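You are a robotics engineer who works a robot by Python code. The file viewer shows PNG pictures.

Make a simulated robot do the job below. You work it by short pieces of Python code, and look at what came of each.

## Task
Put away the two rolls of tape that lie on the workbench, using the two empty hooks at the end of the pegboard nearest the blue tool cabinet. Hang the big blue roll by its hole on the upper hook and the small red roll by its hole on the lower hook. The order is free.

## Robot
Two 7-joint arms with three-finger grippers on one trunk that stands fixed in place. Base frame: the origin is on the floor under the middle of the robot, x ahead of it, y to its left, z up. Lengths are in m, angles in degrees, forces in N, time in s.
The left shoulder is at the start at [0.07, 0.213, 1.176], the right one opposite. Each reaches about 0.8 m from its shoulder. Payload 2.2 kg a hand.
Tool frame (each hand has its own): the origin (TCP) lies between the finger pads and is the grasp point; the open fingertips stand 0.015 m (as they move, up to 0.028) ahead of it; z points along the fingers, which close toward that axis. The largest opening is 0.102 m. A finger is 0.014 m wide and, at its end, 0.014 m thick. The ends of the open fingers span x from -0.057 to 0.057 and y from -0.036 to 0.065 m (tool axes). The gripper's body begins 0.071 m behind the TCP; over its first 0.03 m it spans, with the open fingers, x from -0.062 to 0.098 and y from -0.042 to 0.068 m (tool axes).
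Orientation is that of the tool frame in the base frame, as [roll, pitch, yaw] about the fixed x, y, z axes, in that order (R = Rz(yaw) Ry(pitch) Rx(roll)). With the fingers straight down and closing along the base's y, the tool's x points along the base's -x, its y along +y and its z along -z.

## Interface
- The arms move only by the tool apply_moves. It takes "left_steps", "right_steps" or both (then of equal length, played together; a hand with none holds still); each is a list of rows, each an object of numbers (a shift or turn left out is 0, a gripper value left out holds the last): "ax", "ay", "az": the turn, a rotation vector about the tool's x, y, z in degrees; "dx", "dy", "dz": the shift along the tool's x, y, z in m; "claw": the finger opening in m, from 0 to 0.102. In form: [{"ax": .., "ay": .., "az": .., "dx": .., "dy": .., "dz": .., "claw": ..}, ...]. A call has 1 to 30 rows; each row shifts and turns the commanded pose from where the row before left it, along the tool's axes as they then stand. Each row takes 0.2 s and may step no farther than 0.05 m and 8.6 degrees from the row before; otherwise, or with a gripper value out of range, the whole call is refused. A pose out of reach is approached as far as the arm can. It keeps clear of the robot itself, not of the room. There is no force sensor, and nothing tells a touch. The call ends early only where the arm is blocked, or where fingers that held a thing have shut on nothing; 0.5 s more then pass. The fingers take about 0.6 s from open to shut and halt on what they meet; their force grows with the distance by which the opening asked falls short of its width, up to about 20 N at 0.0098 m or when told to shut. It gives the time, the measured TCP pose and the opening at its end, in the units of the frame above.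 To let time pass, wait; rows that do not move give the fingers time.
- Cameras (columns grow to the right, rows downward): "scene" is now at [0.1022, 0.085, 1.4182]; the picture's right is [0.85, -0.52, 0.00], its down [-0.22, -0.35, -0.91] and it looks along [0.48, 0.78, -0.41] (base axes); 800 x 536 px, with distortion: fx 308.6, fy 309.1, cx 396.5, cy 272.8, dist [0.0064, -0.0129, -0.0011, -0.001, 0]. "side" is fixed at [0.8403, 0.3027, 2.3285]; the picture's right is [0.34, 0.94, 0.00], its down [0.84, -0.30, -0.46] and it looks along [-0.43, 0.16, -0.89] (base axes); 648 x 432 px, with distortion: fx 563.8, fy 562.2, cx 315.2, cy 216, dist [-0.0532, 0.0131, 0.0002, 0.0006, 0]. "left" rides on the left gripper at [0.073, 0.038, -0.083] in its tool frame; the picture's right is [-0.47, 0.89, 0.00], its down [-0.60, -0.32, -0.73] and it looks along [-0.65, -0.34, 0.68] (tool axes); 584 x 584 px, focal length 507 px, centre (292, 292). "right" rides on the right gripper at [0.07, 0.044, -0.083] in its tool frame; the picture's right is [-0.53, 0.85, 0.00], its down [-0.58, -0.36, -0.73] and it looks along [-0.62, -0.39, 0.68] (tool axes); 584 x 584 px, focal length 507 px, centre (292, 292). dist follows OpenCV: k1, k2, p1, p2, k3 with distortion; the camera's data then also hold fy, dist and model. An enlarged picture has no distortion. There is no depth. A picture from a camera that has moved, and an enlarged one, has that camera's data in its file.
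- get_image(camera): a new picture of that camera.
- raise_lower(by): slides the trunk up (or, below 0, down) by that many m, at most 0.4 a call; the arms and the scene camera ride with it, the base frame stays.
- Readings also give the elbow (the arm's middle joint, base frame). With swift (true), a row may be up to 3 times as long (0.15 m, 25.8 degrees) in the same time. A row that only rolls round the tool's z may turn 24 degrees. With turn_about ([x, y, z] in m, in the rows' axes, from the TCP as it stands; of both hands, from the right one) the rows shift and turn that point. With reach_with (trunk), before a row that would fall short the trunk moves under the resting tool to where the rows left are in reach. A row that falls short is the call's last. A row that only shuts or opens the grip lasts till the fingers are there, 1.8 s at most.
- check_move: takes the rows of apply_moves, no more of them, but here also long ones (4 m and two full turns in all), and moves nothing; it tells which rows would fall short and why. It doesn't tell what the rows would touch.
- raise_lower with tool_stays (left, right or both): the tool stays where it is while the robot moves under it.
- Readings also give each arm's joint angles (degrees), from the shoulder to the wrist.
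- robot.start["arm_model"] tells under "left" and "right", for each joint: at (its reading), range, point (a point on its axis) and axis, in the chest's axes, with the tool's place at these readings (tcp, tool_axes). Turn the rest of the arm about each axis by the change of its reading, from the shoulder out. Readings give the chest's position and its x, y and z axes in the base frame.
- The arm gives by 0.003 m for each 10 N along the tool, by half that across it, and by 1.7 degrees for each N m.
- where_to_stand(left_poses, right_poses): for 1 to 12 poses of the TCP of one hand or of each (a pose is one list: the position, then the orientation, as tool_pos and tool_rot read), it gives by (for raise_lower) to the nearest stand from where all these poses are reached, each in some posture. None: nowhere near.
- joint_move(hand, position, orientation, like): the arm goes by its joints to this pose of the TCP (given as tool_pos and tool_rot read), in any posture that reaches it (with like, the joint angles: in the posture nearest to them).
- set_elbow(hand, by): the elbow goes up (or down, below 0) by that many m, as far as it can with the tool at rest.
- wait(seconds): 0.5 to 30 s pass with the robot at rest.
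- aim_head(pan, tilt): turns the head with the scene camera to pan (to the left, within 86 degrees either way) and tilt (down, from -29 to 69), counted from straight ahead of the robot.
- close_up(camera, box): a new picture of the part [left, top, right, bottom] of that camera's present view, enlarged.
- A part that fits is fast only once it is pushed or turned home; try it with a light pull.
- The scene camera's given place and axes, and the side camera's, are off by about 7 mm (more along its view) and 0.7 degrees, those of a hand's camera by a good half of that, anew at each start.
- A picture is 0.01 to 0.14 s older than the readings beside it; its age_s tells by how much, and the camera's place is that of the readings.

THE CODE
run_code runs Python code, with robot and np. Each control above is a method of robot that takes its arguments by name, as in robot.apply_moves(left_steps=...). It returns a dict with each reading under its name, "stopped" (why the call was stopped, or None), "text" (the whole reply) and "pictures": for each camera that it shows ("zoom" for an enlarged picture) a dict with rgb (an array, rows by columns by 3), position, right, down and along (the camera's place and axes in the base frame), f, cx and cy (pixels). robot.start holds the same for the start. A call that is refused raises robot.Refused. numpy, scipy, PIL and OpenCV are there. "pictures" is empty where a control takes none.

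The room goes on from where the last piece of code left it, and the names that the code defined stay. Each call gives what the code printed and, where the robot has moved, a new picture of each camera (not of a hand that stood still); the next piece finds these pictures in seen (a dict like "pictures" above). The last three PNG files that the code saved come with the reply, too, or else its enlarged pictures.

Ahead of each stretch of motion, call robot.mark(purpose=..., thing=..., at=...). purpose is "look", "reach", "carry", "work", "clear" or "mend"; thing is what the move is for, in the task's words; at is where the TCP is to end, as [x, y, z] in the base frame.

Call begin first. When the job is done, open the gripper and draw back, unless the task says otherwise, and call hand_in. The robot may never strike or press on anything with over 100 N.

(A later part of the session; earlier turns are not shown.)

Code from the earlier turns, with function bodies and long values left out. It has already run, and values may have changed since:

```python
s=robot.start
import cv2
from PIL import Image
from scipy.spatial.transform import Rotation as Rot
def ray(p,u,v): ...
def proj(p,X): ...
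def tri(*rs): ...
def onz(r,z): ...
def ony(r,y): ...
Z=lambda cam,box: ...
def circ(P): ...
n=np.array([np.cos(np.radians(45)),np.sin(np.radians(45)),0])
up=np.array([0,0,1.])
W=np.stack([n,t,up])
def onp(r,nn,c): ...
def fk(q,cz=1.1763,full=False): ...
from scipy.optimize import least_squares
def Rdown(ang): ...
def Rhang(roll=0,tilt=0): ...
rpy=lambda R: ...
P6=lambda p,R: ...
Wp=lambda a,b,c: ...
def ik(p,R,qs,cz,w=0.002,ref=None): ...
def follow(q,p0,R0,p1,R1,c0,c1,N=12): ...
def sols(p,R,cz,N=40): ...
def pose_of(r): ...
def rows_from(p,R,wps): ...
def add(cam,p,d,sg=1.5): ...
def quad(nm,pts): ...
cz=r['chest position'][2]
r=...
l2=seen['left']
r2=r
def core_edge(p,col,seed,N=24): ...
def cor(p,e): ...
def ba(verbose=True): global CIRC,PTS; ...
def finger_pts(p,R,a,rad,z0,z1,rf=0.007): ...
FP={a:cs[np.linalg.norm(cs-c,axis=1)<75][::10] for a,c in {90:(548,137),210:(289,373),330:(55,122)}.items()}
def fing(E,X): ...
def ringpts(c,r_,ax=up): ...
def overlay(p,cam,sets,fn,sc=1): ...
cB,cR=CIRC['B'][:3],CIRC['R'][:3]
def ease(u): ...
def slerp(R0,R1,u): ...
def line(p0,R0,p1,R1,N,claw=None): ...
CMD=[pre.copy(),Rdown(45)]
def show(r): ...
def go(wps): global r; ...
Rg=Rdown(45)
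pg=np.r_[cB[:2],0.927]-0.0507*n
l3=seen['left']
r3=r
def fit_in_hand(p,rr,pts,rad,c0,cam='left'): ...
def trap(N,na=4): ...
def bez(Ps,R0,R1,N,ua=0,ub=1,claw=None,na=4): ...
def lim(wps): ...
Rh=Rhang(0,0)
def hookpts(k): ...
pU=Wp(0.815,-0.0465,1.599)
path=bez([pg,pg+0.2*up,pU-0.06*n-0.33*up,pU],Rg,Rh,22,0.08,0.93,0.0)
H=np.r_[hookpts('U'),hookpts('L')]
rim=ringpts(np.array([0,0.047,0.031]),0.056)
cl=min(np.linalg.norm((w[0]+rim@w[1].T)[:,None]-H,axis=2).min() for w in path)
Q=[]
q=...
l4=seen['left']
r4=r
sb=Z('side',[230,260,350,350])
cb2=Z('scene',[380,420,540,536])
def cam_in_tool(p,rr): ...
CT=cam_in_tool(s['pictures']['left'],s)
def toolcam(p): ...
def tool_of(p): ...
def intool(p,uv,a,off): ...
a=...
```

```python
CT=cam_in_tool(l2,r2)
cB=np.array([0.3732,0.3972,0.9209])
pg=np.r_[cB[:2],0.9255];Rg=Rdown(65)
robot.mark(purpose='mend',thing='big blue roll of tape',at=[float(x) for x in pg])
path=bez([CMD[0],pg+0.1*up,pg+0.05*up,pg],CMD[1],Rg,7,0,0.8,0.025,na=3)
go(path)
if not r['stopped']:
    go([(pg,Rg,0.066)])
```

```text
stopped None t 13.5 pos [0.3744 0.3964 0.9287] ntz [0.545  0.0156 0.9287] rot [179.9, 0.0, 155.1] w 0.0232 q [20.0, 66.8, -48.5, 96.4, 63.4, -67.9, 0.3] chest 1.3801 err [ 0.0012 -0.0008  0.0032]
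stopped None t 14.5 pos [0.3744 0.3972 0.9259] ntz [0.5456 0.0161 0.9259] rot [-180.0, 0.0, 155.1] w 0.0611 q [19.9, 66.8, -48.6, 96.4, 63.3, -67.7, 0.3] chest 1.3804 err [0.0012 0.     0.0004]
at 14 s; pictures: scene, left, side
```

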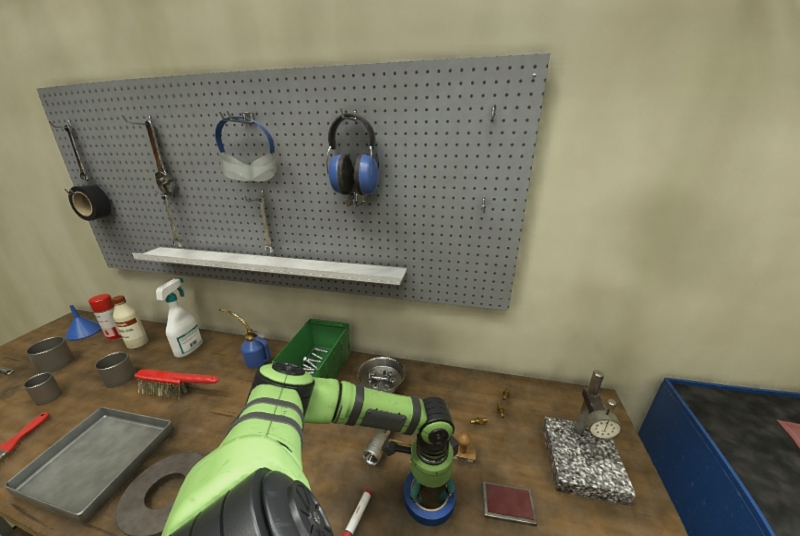

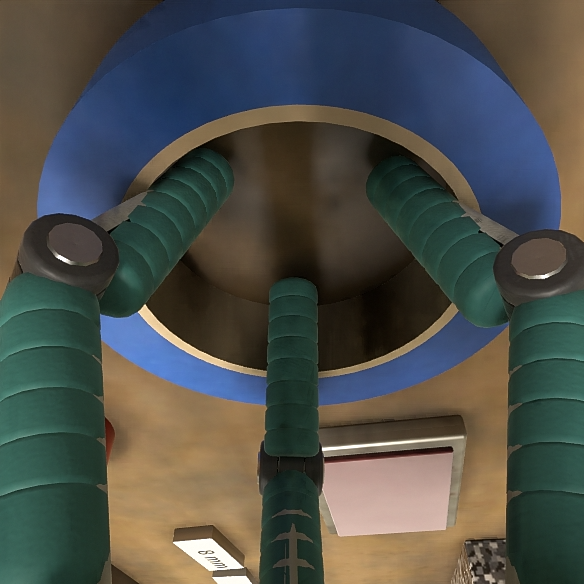

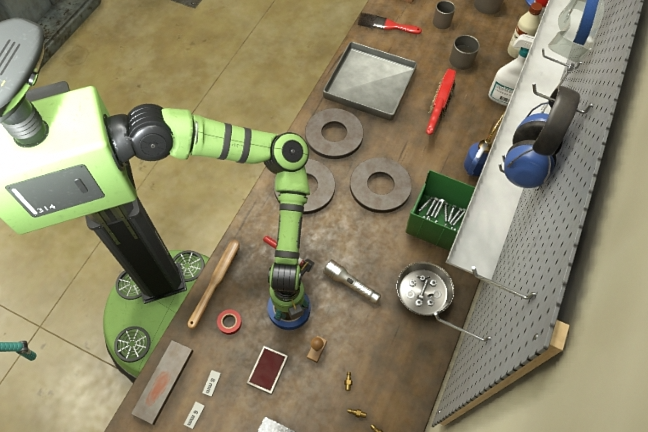

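```python
l5=seen['left']
for (a,k),uv in {(90,'k'):(540,257),(90,'t'):(392,180),(330,'k'):(74,243),(330,'t'):(209,172)}.items(): print(a,k,intool(l5,uv,a,0.0095 if k=='k' else 0))
I0={'left_tool_pos':[0,0,0],'left_tool_rot':[0,0,0]}
pts=core_edge(l5,'b',(300,240),60)
xb,e=fit_in_hand(toolcam(l5),I0,pts,0.0412,[0,0,0.005]);print(xb,e)
c=xb[:3]
overlay(toolcam(l5),'left',[ringpts(c,0.056),ringpts(c,0.038),ringpts(c+0.025*up,0.038)]+[finger_pts(np.zeros(3),np.eye(3),a,0.031,0,0.028) for a in FP],'o.png',1.5)
for i,b in enumerate(([10,110,260,360],[334,110,584,360])):
    z=Z('left',b);Image.fromarray(np.clip(255*(z['rgb']/255.)**0.55,0,255).astype(np.uint8)).save(f'g{i}.png')
```

```text
90 k [ 0.0451 -0.0227]
90 t [0.0253 0.0233]
330 k [ 0.0448 -0.0225]
330 t [0.0245 0.0246]
[-0.0011 -0.0004  0.0038 -0.0009  0.0011] 0.7114667735364303
at 14 s; pictures: o.png, g0.png, g1.png
```

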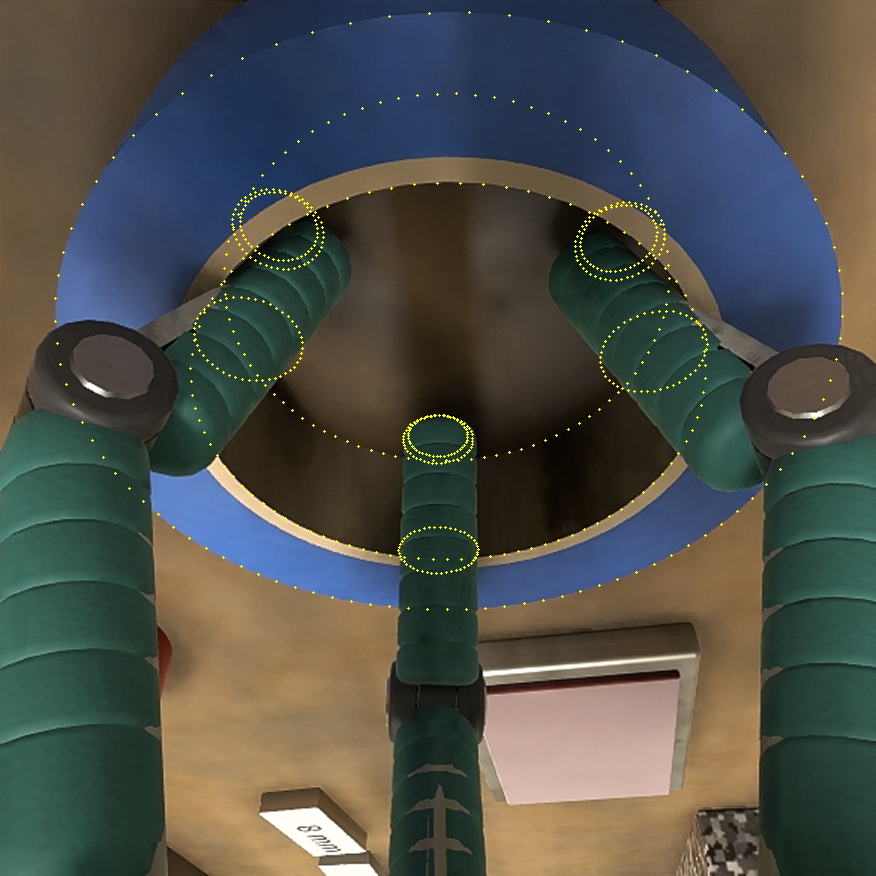

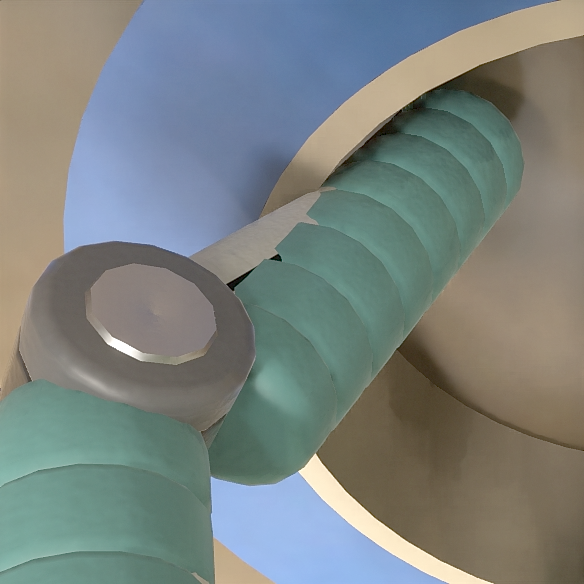

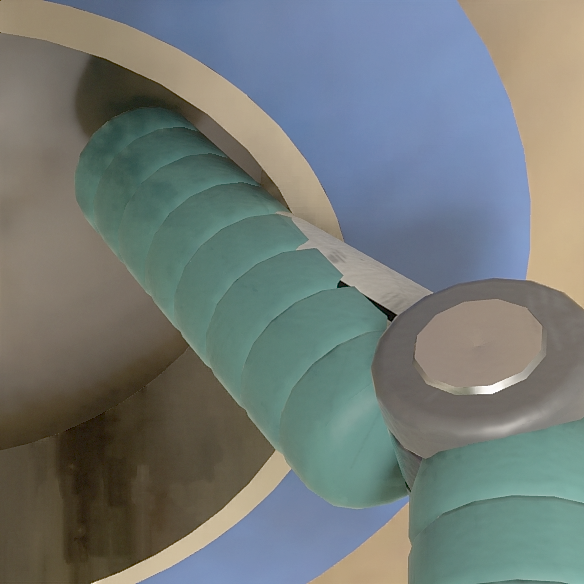

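```python
robot.mark(purpose='mend',thing='big blue roll of tape',at=[float(x) for x in pg+0.02*up])
go([(pg,Rg,0.060)])
go(line(pg,Rg,pg+0.02*up,Rg,3))
def blue_in_hand(p=None):
    p=p or robot.get_image(camera='left')['pictures']['left']
    x,e=fit_in_hand(toolcam(p),I0,core_edge(p,'b',(300,240),60),0.0412,[0,0,0.005]);print('in hand',x,e);return x
blue_in_hand()
import time;time.sleep(1.0)
blue_in_hand()
```

```text
stopped None t 19.6 pos [0.3744 0.3968 0.9259] ntz [0.5453 0.0158 0.9259] rot [179.9, 0.0, 155.1] w 0.0566 q [19.9, 66.9, -48.5, 96.5, 63.3, -67.7, 0.4] chest 1.3804 err [ 0.0012 -0.0004  0.0004]
stopped None t 20.7 pos [0.3733 0.3984 0.9447] ntz [0.5457 0.0177 0.9447] rot [-180.0, 0.0, 155.1] w 0.0558 q [20.3, 69.2, -47.6, 99.6, 64.9, -69.4, 1.2] chest 1.3804 err [ 0.0001  0.0012 -0.0008]
in hand [-0.0017 -0.0006  0.0073 -0.0121 -0.0057] 4.609245695307793
in hand [-0.0017 -0.0006  0.0072 -0.0115 -0.0047] 5.233742647786238
at 21 s; pictures: scene, left, side
```

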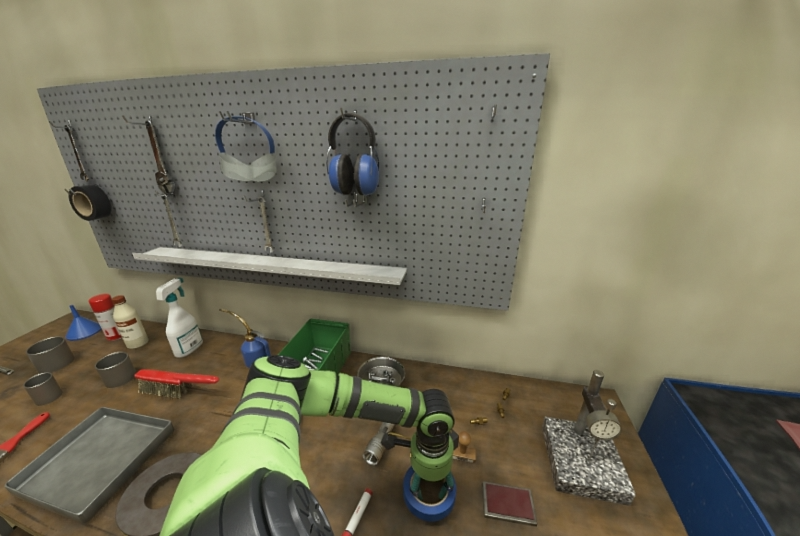

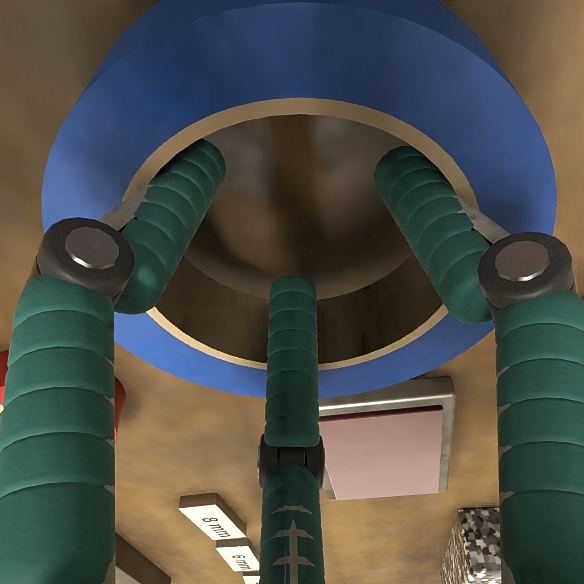

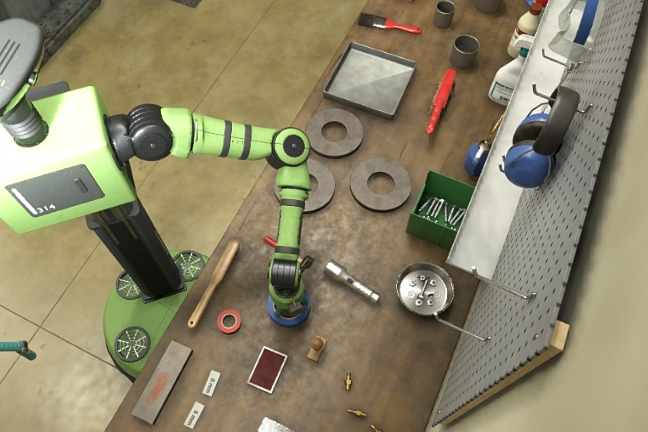

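```python
def blue_in_hand(p=None):
    p=p or robot.get_image(camera='left')['pictures']['left']
    im=cv2.GaussianBlur(p['rgb'],(5,5),1).astype(int);pts=[]
    for u,v in core_edge(p,'b',(300,230),120):
        d=np.array([u-300,v-230]);d/=np.linalg.norm(d)
        a=im[int(np.clip(v+4*d[1],0,583)),int(np.clip(u+4*d[0],0,583))];b=im[int(v-4*d[1]),int(u-4*d[0])]
        if a[2]>a[1]+12 and b[0]>b[2]+8: pts.append((u,v))
    x,e=fit_in_hand(toolcam(p),I0,pts,0.0412,[0,0,0.005]);print('in hand',x,e,len(pts));return x
l6=seen['left'];blue_in_hand(l5);blue_in_hand(l6)
for (a,k),uv in {(90,'k'):(522,260),(90,'t'):(400,170),(330,'k'):(92,247),(330,'t'):(201,163)}.items(): print(a,k,intool(l6,uv,a,0.0095 if k=='k' else 0))
r=robot.wait(seconds=1.0);show(r)
blue_in_hand()
Rh=Rhang(-60,8);pU=Wp(0.815,-0.0475,1.645)
path=bez([CMD[0],CMD[0]+0.12*up+0.08*n,pU-0.08*n-0.45*up,pU],Rg,Rh,28,0.01,0.6)
q=np.array(r['left_joint angles'])
for w in path[::2]+[path[-1],(Wp(0.89,-0.0475,1.645),Rh)]:
    q,e=ik(w[0],w[1],q,cz);print(W@w[0],round(np.degrees(np.arccos(-w[1][2,2]))),q.round(),round(e,3))
lim(path+[(Wp(0.885,-0.0475,1.645),Rh),(Wp(0.903,-0.0475,1.615),Rh)])
```

```text
in hand [-0.0013 -0.0004  0.0041 -0.0022 -0.0019] 0.20000867613773993 62
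in hand [-0.0012 -0.0004  0.0066 -0.0002 -0.0003] 0.17894930662192926 61
90 k [ 0.0427 -0.0222]
90 t [0.0277 0.0258]
330 k [ 0.0424 -0.0219]
330 t [0.0269 0.0265]
stopped None t 21.7 pos [0.3732 0.3984 0.945 ] ntz [0.5456 0.0178 0.945 ] rot [-180.0, 0.0, 155.1] w 0.0558 q [20.3, 69.3, -47.6, 99.6, 64.9, -69.4, 1.2] chest 1.3804 err [ 0.      0.0012 -0.0005]
in hand [-0.0012 -0.0004  0.0065  0.     -0.0001] 0.1604246446368247 62
[0.5478 0.0169 0.95  ] 0 [ 21.  69. -47. 100.  65. -70.   1.] 0.0
[0.5671 0.0155 0.9784] 4 [ 22.  73. -46. 103.  65. -70.   3.] 0.0
[0.6004 0.0092 1.0279] 15 [ 22.  78. -43. 109.  59. -67.  12.] 0.0
[0.6328 0.0002 1.0805] 30 [ 22.  83. -41. 116.  46. -64.  26.] 0.0
[ 0.6621 -0.0093  1.1347] 48 [ 21.  85. -39. 122.  27. -65.  42.] 0.001
[ 0.6884 -0.0182  1.1905] 65 [ 21.  82. -38. 123.   8. -72.  53.] 0.0
[ 0.7118 -0.0259  1.2478] 80 [ 24.  77. -37. 121.  -8. -78.  57.] 0.0
[ 0.7326 -0.0324  1.3063] 92 [ 30.  71. -36. 117. -19. -80.  56.] 0.0
[ 0.7511 -0.0377  1.3656] 98 [ 37.  68. -35. 113. -21. -78.  51.] 0.0
[ 0.7677 -0.0417  1.4256] 98 [ 47.  66. -33. 109. -14. -76.  41.] 0.0
[ 0.7826 -0.0446  1.4861] 98 [ 58.  63. -33. 103.  -9. -74.  31.] 0.0
[ 0.7961 -0.0464  1.547 ] 98 [ 70.  58. -34.  95.  -5. -72.  21.] 0.0
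[ 0.8078 -0.0473  1.6059] 98 [ 82.  52. -35.  85.  -3. -70.  12.] 0.0
[ 0.814  -0.0475  1.6396] 98 [ 88.  49. -35.  78.  -2. -69.   8.] 0.0
[ 0.815  -0.0475  1.645 ] 98 [ 89.  48. -36.  77.  -2. -68.   7.] 0.0
[ 0.89   -0.0475  1.645 ] 98 [ 98.  41. -38.  48.  -6. -49.   6.] 0.001
30 max step 0.06999999999999998 9.254997455334953
every row is in reach
at 22 s; pictures: scene, side
```

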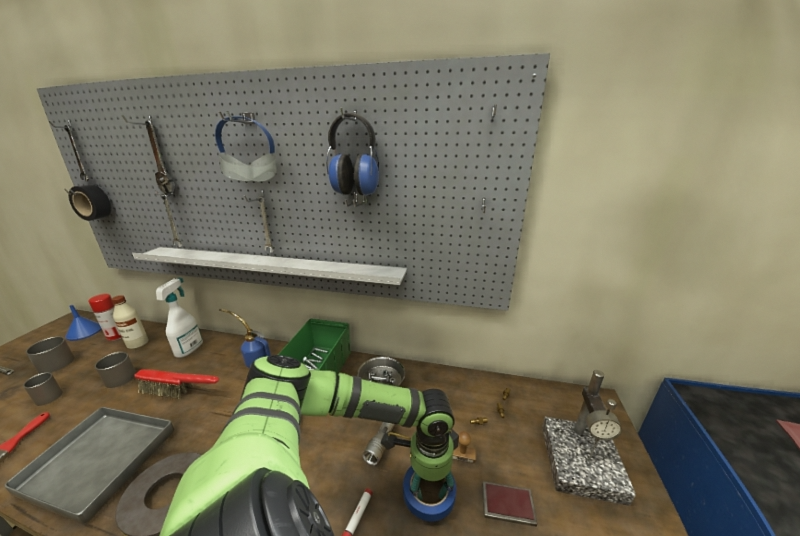

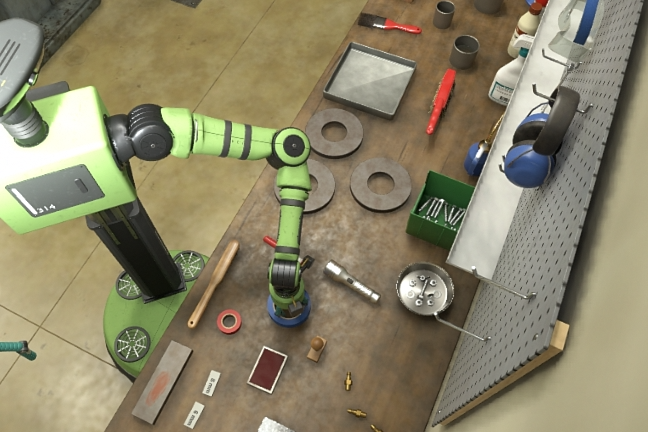

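```python
Rh=Rhang(-60,8);pU=Wp(0.812,-0.0475,1.643)
robot.mark(purpose='carry',thing='big blue roll of tape',at=[float(x) for x in Wp(0.903,-0.0475,1.61)])
pm=Wp(0.585,0.014,1.045);Rm=slerp(Rg,Rh,0.33)
go(bez([CMD[0],CMD[0]+0.05*up,pm],Rg,Rm,11,0.05,1,na=4))
x=blue_in_hand()
if not r['stopped'] and x[2]<0.0085 and np.abs(x[3:]).max()<0.06:
    path=bez([pm,pm+0.1*up+0.08*n,pU-0.07*n-0.35*up,pU],Rm,Rh,25,0,0.55,na=5)
    rim=ringpts(np.array([0,0,0.033]),0.056)
    cl=min(np.linalg.norm((w[0]+rim@w[1].T)[:,None]-H,axis=2).min() for w in path);print('clear',cl)
    assert cl>0.02
    go(path);x=blue_in_hand()
    zs=Z('side',[400,220,560,340])
```

```text
stopped None t 24.4 pos [0.4048 0.4236 1.0449] ntz [0.5858 0.0133 1.0449] rot [155.4, 22.4, 159.8] w 0.0558 q [12.4, 86.0, -44.3, 124.7, 31.2, -60.7, 42.5] chest 1.3804 err [ 0.001   0.     -0.0001]
in hand [-0.0011 -0.0005  0.0068 -0.0015 -0.0036] 0.14311976773558518 63
clear 0.03761152441013664
stopped None t 30.0 pos [0.6106 0.5397 1.643 ] ntz [ 0.8134 -0.0501  1.643 ] rot [74.6, 59.0, 121.5] w 0.0563 q [88.3, 47.7, -33.6, 77.8, -3.0, -68.7, 5.9] chest 1.3795 err [ 0.0028 -0.0009  0.    ]
in hand [-0.001  -0.0005  0.0068  0.0011 -0.0002] 0.15405152454889734 74
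at 30 s; pictures: scene, left, side, 074_zoom.png
```

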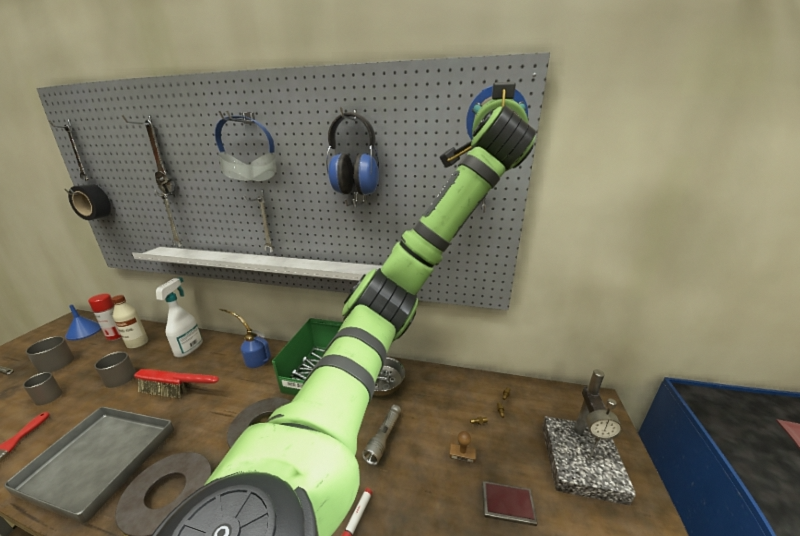

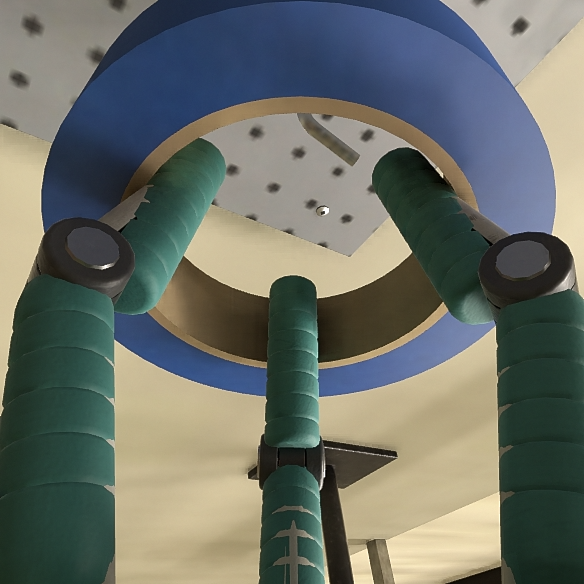

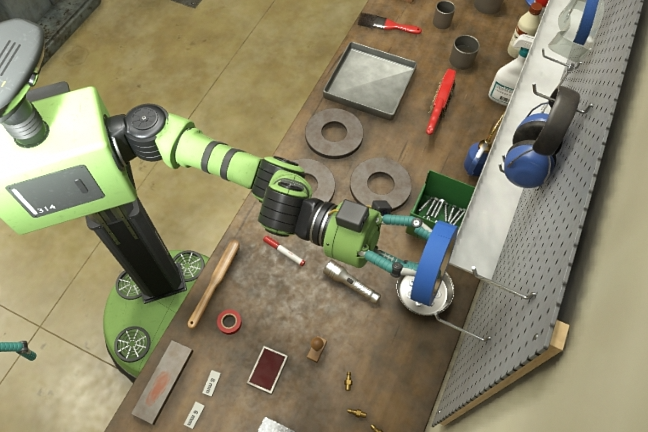

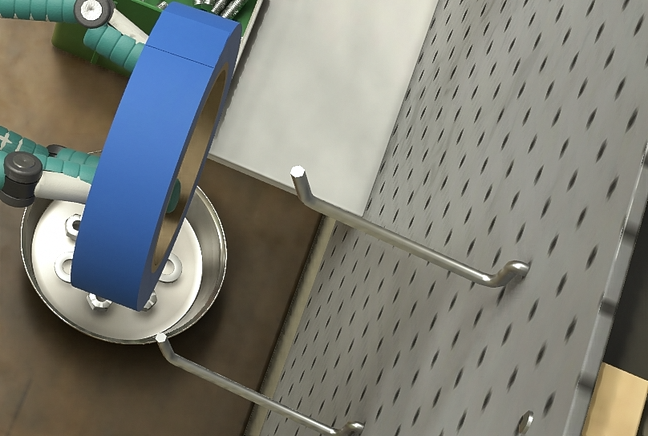

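```python
l7=seen['left'];pt,Rt=tool_of(l7);print(W@pt,W@CMD[0],np.degrees(Rot.from_matrix(Rt@CMD[1].T).as_rotvec()))
for k in ('Utip','Ubend','screw'): print(k,proj(cor(l7,'left'),PTS[k]))
X,e=tri(ray(cor(l7,'left'),354,160),ray(cor(zs,'side'),298,172));print('tip',W@X,e)
X,e=tri(ray(cor(l7,'left'),308,124),ray(cor(zs,'side'),306,200));print('bend',W@X,e)
c=pt+Rt@x[:3];ax=Rt[:,2]
overlay(zs,'side',[ringpts(c,0.056,ax),ringpts(c+0.025*ax,0.056,ax),ringpts(c+0.025*ax,0.038,ax),H],'o.png',1.3)
Rf=Rhang(-60,0)
lim([(Wp(0.878,-0.046,1.643),Rhang(-60,6)),(Wp(0.90,-0.046,1.632),Rhang(-60,3)),(Wp(0.905,-0.046,1.613),Rf)])
```

```text
[ 0.8135 -0.0497  1.6433] [ 0.812  -0.0475  1.643 ] [-0.1151  0.2277 -0.3131]
Utip [[344.009  157.8277]]
Ubend [[292.359  117.8732]]
screw [[315.9877 210.4815]]
tip [ 0.8737 -0.0479  1.6712] [0.0012683422882647211, 0.0012683422882647426]
bend [ 0.8815 -0.0482  1.6545] [0.001659197033123335, 0.0016591970331233533]
3 max step 0.06601704325399617 3.000000000000002
every row is in reach
at 30 s; pictures: scene, side, o.png
```

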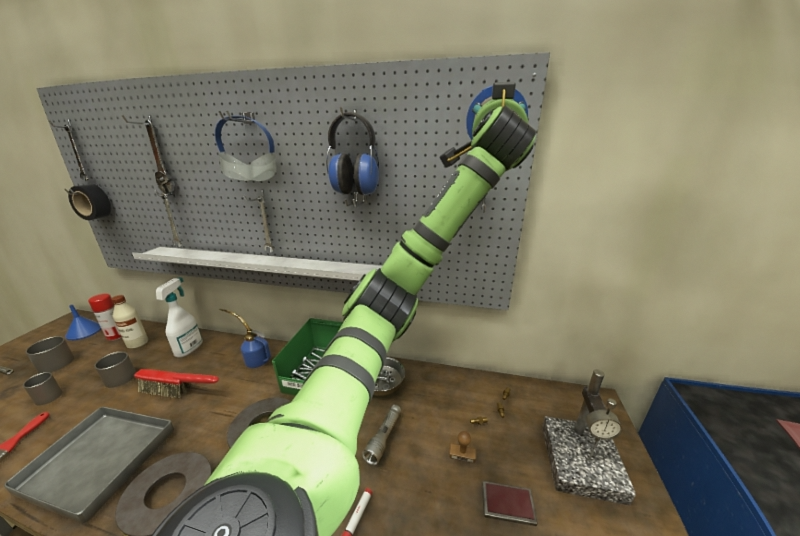

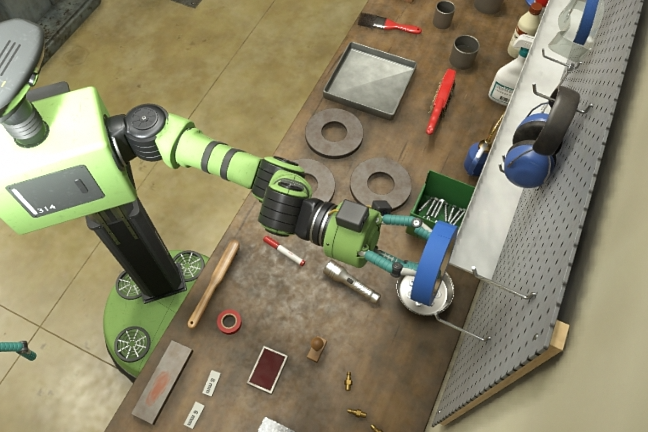

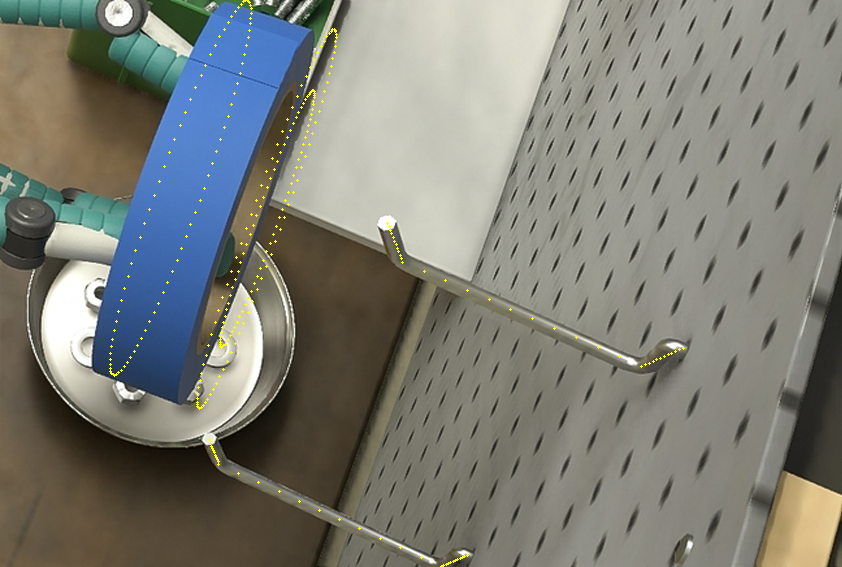

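```python
def f(d):  # d: shift of the board in the arm's own coordinates
    a=proj(cor(zs,'side'),c-d)[0]-proj(cor(zs,'side'),c)[0]-[-15.4,-4.5]
    q=cor(l7,'left')
    return np.r_[a/2,(proj(q,PTS['Utip']+d)[0]-[354,160])/2,(proj(q,PTS['Ubend']+d)[0]-[308,124])/4,(proj(q,PTS['screw']+d)[0]-[322.5,211])/2]
o=least_squares(f,np.zeros(3),x_scale=0.01);dU=o.x;print(W@dU,o.fun)
for k in ('tip','bend','rb','root'): print(k,W@(PTS['U'+k]+dU))
print('roll rear centre',W@c,'rel cmd',W@(c-CMD[0]))
```

```text
[ 0.0058 -0.0023  0.0073] [-0.3277  0.424  -0.0102  0.4738 -0.7159 -0.2279 -0.0067 -0.125 ]
tip [ 0.8794 -0.0498  1.6755]
bend [ 0.8886 -0.0501  1.6574]
rb [ 0.9572 -0.0494  1.6536]
root [ 0.9616 -0.0494  1.6736]
roll rear centre [ 0.8202 -0.0506  1.6448] rel cmd [ 0.0082 -0.0031  0.0018]
at 30 s; pictures: none, as the robot has not moved
```

```python
Rf=Rhang(-60,1)
pa=Wp(0.878,-0.047,1.650);pf=Wp(0.906,-0.047,1.622)
path=[(Wp(0.819,-0.047,1.646),Rhang(-60,7.5)),(Wp(0.832,-0.047,1.650),Rhang(-60,7)),(Wp(0.848,-0.047,1.651),Rhang(-60,6.5)),(Wp(0.864,-0.047,1.651),Rhang(-60,6)),(Wp(0.879,-0.047,1.650),Rhang(-60,5.5)),
      (Wp(0.891,-0.047,1.645),Rhang(-60,4.5)),(Wp(0.899,-0.047,1.638),Rhang(-60,3.5)),(Wp(0.904,-0.047,1.631),Rhang(-60,2.5)),(Wp(0.906,-0.047,1.625),Rhang(-60,1.5)),(pf,Rf)]
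go(path)
l8=robot.get_image(camera='left')['pictures']['left'];x=blue_in_hand(l8)
zs2=Z('side',[430,220,570,340])
pt,Rt=tool_of(l8);c=pt+Rt@x[:3];ax=Rt[:,2];print(W@c)
overlay(l8,'left',[H+dU,[c+0.038*up+k*ax for k in np.linspace(0,0.025,10)]],'o.png',1.5)
overlay(zs2,'side',[ringpts(c-dU,0.056,ax),ringpts(c-dU+0.025*ax,0.056,ax),H],'o2.png',1.3)
```

```text
stopped None t 32.3 pos [0.6751 0.6072 1.6228] ntz [ 0.9067 -0.048   1.6228] rot [88.4, 59.9, 133.4] w 0.0563 q [101.9, 36.5, -35.3, 36.7, -3.8, -48.0, 0.1] chest 1.3795 err [ 0.0012 -0.0002  0.0008]
in hand [-0.001  -0.0005  0.0068  0.0022  0.0008] 0.17714432647769157 72
[ 0.9144 -0.0507  1.623 ]
at 32 s; pictures: scene, left, side, o.png, o2.png
```

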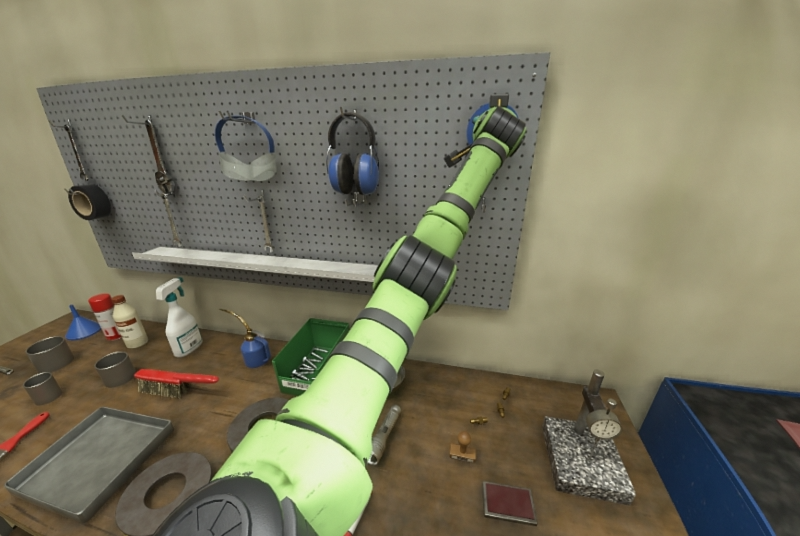

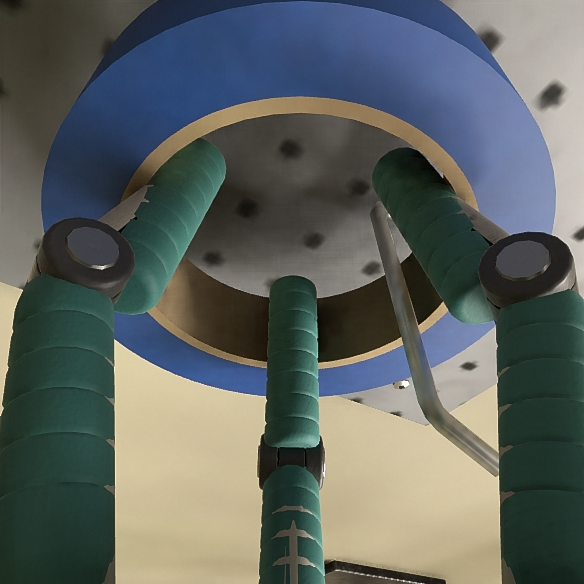

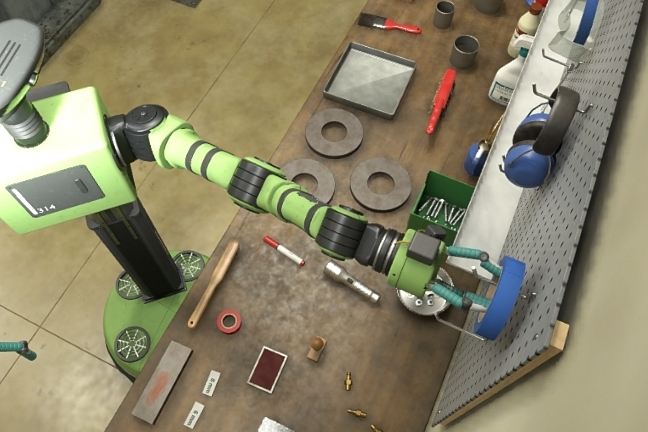

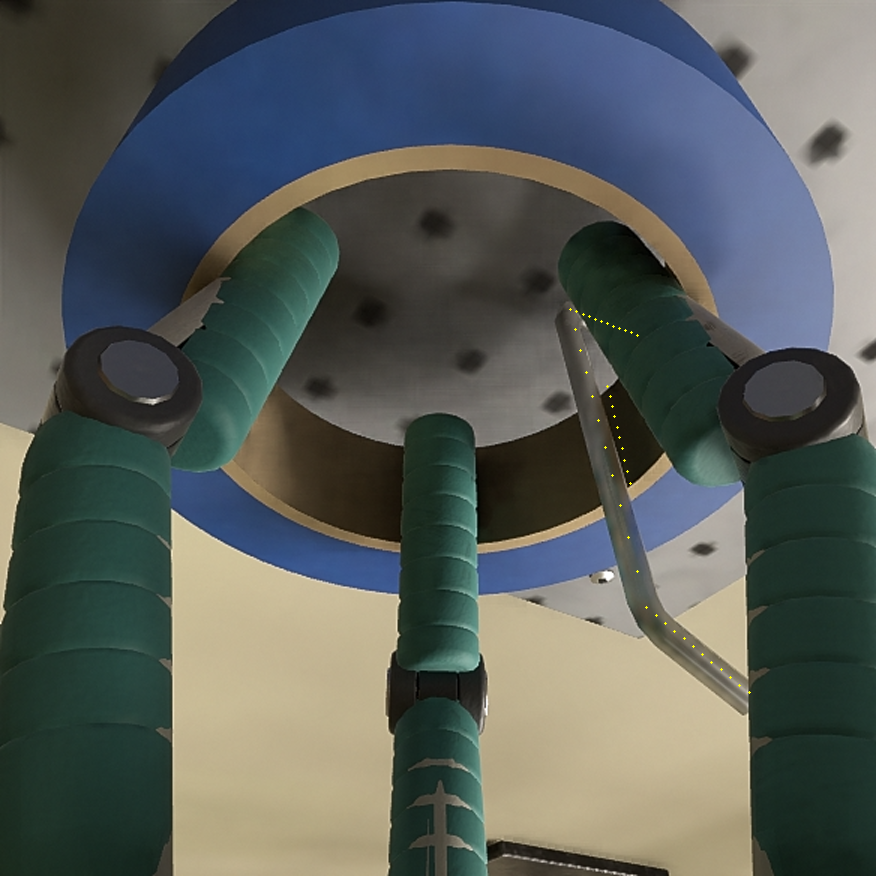

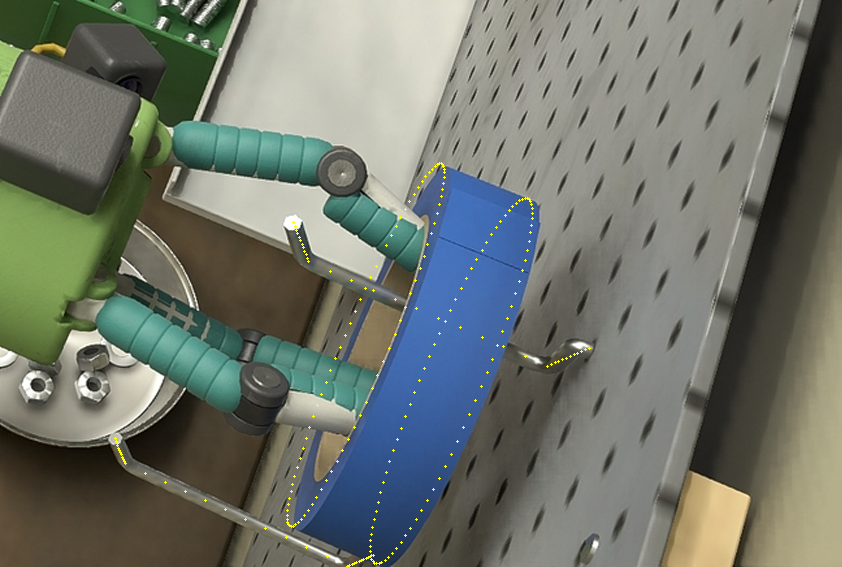

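```python
pf2=Wp(0.906,-0.047,1.6185);Rf=Rhang(-60,0)
go([(pf2,Rf)])
robot.mark(purpose='clear',thing='big blue roll of tape',at=[float(x) for x in Wp(0.80,-0.047,1.61)])
go([(pf2,Rf,0.046),(pf2,Rf,0.024)])
x=blue_in_hand()
zs2=Z('side',[430,220,570,340])
```

```text
stopped None t 33.0 pos [0.6763 0.6077 1.6181] ntz [ 0.9079 -0.0485  1.6181] rot [90.1, 60.1, 135.0] w 0.0563 q [101.8, 36.5, -35.1, 36.7, -3.4, -48.7, -0.1] chest 1.3795 err [ 0.0024  0.0003 -0.0004]
stopped None t 34.1 pos [0.6776 0.6072 1.6182] ntz [ 0.9085 -0.0498  1.6182] rot [90.1, 60.1, 135.1] w 0.0215 q [101.8, 36.5, -35.0, 36.6, -3.3, -48.8, -0.2] chest 1.3795 err [ 0.0037 -0.0002 -0.0003]
in hand [ 0.0001  0.0005  0.0075  0.0442 -0.0246] 0.10225413249263794 35
at 34 s; pictures: scene, left, side, 085_zoom.png
```

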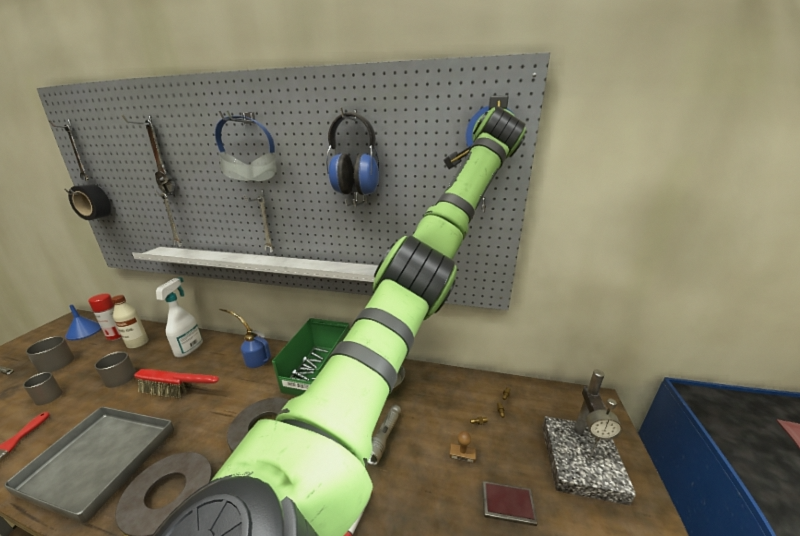

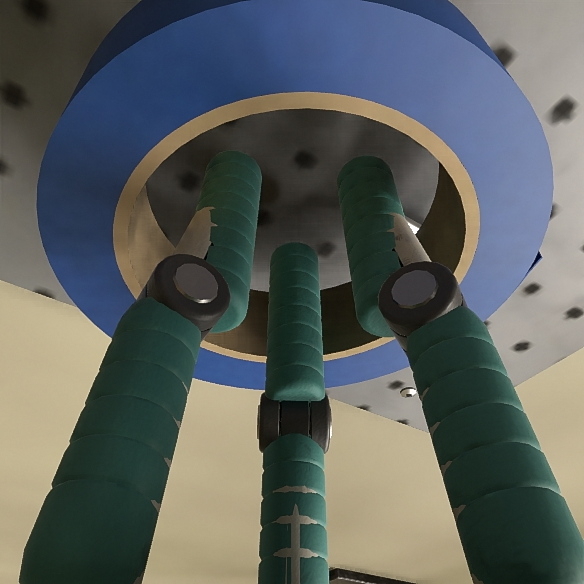

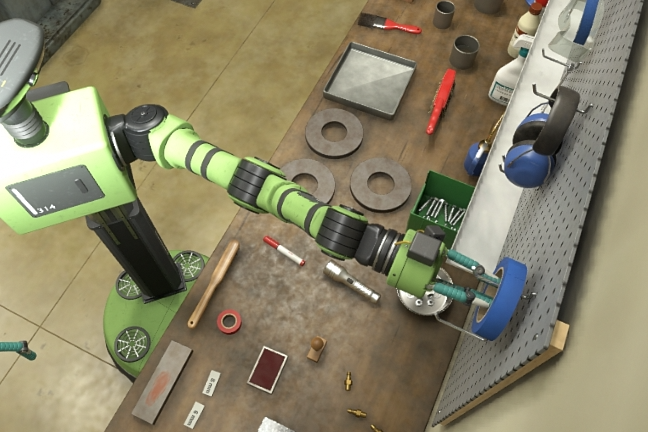

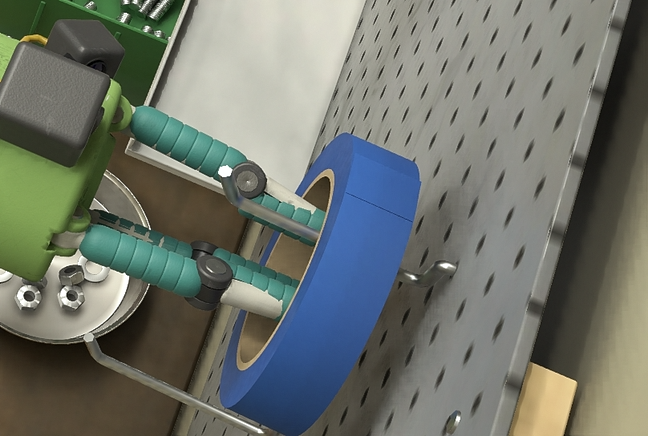

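```python
pg=np.r_[cR[:2],0.9245]+[-0.001,0,0];Rg=Rdown(105)
pb=Wp(0.83,-0.047,1.617)
back=[(Wp(a,-0.047,z),Rf,None) for a,z in [(0.898,1.6185),(0.881,1.6185),(0.857,1.618),(0.83,1.617)]]
Ps=[pb,pb-0.15*n,pg+0.42*up+0.22*n,pg+0.16*up,pg]
from math import comb
def bez_s(Ps,ss,R0,R1,ua,ub):
    Ps=np.array(Ps);k=len(Ps)-1;u=np.linspace(0,1,400)
    C=sum(comb(k,i)*np.outer(u**i*(1-u)**(k-i),Ps[i]) for i in range(k+1))
    S=np.r_[0,np.cumsum(np.linalg.norm(np.diff(C,axis=0),axis=1))];S/=S[-1];out=[]
    for x in ss:
        w=np.clip((x-ua)/(ub-ua),0,1);w=0.5*w+0.5*ease(w)
        out.append((np.array([np.interp(x,S,C[:,j]) for j in range(3)]),slerp(R0,R1,w)))
    return out
Ps=[pb,pb-0.15*n,pg+0.42*up+0.22*n,pg+0.17*up,pg+0.045*up]
v=np.r_[0.75,0.9,np.ones(17),0.9,0.75]
mid=[(a,b,0.085 if i>=3 else None) for i,(a,b) in enumerate(bez_s(Ps,np.cumsum(v)/v.sum(),Rf,Rg,0.05,0.92))]
path=back+mid+[(pg+h*up,Rg,None) for h in (0.022,0.007,0)]
for w in path[::2]: print(W@w[0])
tips=np.concatenate([finger_pts(np.zeros(3),np.eye(3),a,0.05,-0.02,0.025) for a in FP])
print('clear',min(np.linalg.norm((w[0]+tips@w[1].T)[:,None]-hookpts('L'),axis=2).min() for w in path))
lim(path)
txt=robot.check_move(left_steps=rows_from(*CMD,path))['text']
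if 'every row is in reach' in txt:
    robot.mark(purpose='reach',thing='small red roll of tape',at=[float(x) for x in pg])
    go(path)
    l9=robot.get_image(camera='left')['pictures']['left']
    print(fit_in_hand(toolcam(l9),I0,core_edge(l9,'r',(298,245),48),0.0205,[0,0,0.009]))
    zb=Z('scene',[430,80,570,230])
```

```text
[ 0.898  -0.047   1.6185]
[ 0.857 -0.047  1.618]
[ 0.8011 -0.0476  1.6129]
[ 0.7398 -0.0525  1.5731]
[ 0.6919 -0.0591  1.5121]
[ 0.651  -0.0653  1.446 ]
[ 0.6127 -0.0708  1.3783]
[ 0.5753 -0.0754  1.31  ]
[ 0.5381 -0.0792  1.2416]
[ 0.5012 -0.0821  1.1729]
[ 0.4656 -0.084   1.1035]
[ 0.4345 -0.085   1.0321]
[ 0.4209 -0.0852  0.9695]
[ 0.4209 -0.0852  0.9315]
clear 0.09537761909774267
28 max step 0.038996175636344256 6.539219002946881
every row is in reach
stopped None t 40.5 pos [0.3579 0.2384 0.9248] ntz [ 0.4216 -0.0845  0.9248] rot [179.7, 0.0, -164.9] w 0.0823 q [49.1, 56.2, -89.0, 110.8, 55.3, -68.7, 76.3] chest 1.3803 err [0.     0.001  0.0003]
(array([-0.0017, -0.0005,  0.0103, -0.0012, -0.0031]), np.float64(0.2186627754824829))
at 40 s; pictures: scene, left, side, 091_zoom.png
```

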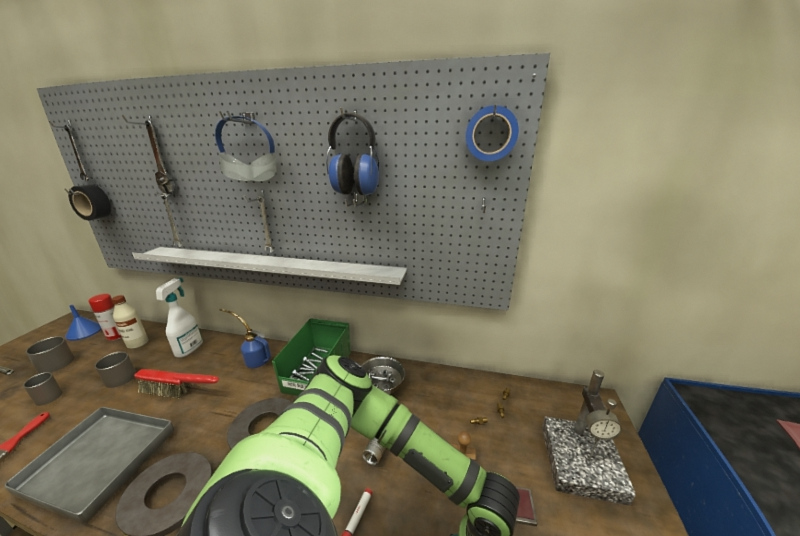

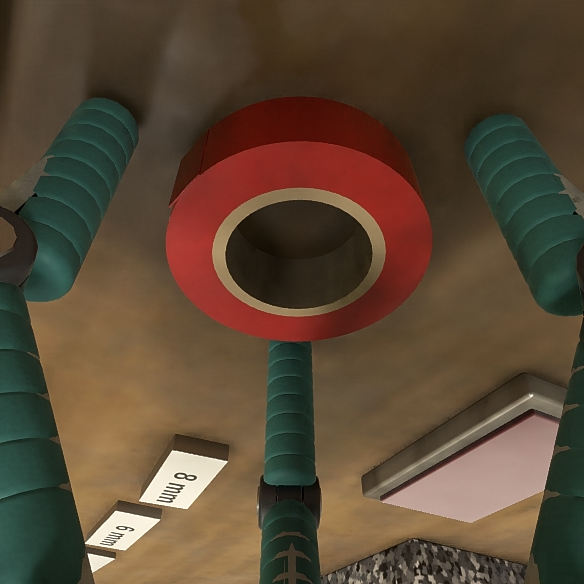

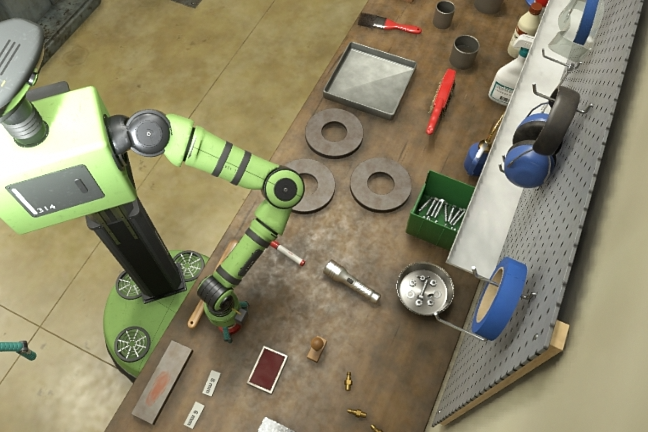

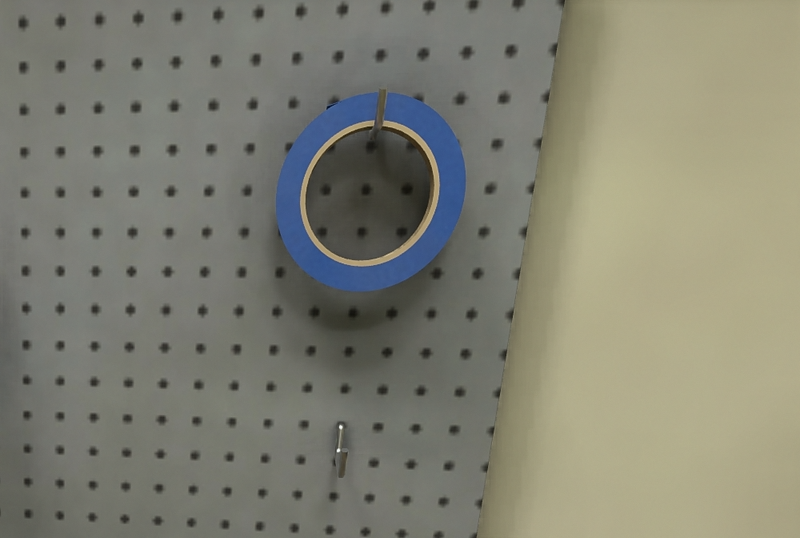

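```python
def red_in_hand(p=None):
    p=p or robot.get_image(camera='left')['pictures']['left']
    im=cv2.GaussianBlur(p['rgb'],(5,5),1).astype(int);pts=[]
    for u,v in core_edge(p,'r',(298,252),90):
        d=np.array([u-298,v-252]);L_=np.linalg.norm(d)
        if L_<30: continue
        d/=L_;a=im[int(np.clip(v+4*d[1],0,583)),int(np.clip(u+4*d[0],0,583))];b=im[int(v-4*d[1]),int(u-4*d[0])]
        if a[0]>1.9*a[1] and b[0]>b[2]+8 and b[0]>b[1]: pts.append((u,v))
    x,e=fit_in_hand(toolcam(p),I0,pts,0.0205,[0,0,0.009]);print('in hand',x,e,len(pts));return x
pg2=pg-0.0015*up
go([(pg2,Rg,0.072),(pg2,Rg,0.055)])
x0=red_in_hand()
Rl=Rhang(-60,-2);pL=Wp(0.820,-0.0475,1.462)
robot.mark(purpose='carry',thing='small red roll of tape',at=[float(x) for x in Wp(0.905,-0.0475,1.437)])
pm=pg2+0.045*up+0.006*n
go(line(pg2,Rg,pm,Rg,4))
x=red_in_hand()
if not r['stopped'] and x[2]-x0[2]<0.001 and np.abs(x[3:]).max()<0.06:
    path=bez([pm,pm+0.14*up+0.05*n,pL-0.13*n-0.16*up,pL],Rg,Rl,22,0.03,0.95,na=5)
    go(path)
    l10=robot.get_image(camera='left')['pictures']['left'];x=red_in_hand(l10)
    zs3=Z('side',[385,275,505,355])
```

```text
stopped None t 41.2 pos [0.3572 0.2377 0.9249] ntz [ 0.4207 -0.0845  0.9249] rot [179.9, 0.0, -164.9] w 0.0589 q [49.1, 56.3, -88.8, 110.8, 55.5, -68.7, 76.1] chest 1.3807 err [-0.0007  0.0003  0.0019]
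in hand [-0.0016 -0.0006  0.0112 -0.0037 -0.0025] 0.18727099117227947 90
stopped None t 42.4 pos [0.3626 0.2437 0.9678] ntz [ 0.4287 -0.0841  0.9678] rot [179.7, 0.0, -164.9] w 0.0589 q [52.7, 59.6, -86.1, 116.4, 59.8, -73.9, 75.7] chest 1.3801 err [ 0.0005  0.0021 -0.0002]
in hand [-0.0016 -0.0007  0.0113 -0.0043 -0.0036] 0.20062710399955966 90
stopped None t 47.4 pos [0.6167 0.5479 1.4636] ntz [ 0.8235 -0.0486  1.4636] rot [94.4, 59.6, 138.6] w 0.0589 q [90.4, 67.6, -73.8, 92.1, 9.1, -70.9, 41.3] chest 1.3838 err [0.0033 0.0017 0.0016]
in hand [-0.0015 -0.0005  0.0111 -0.002  -0.0025] 0.1869055685303998 90
at 47 s; pictures: scene, left, side, 099_zoom.png
```

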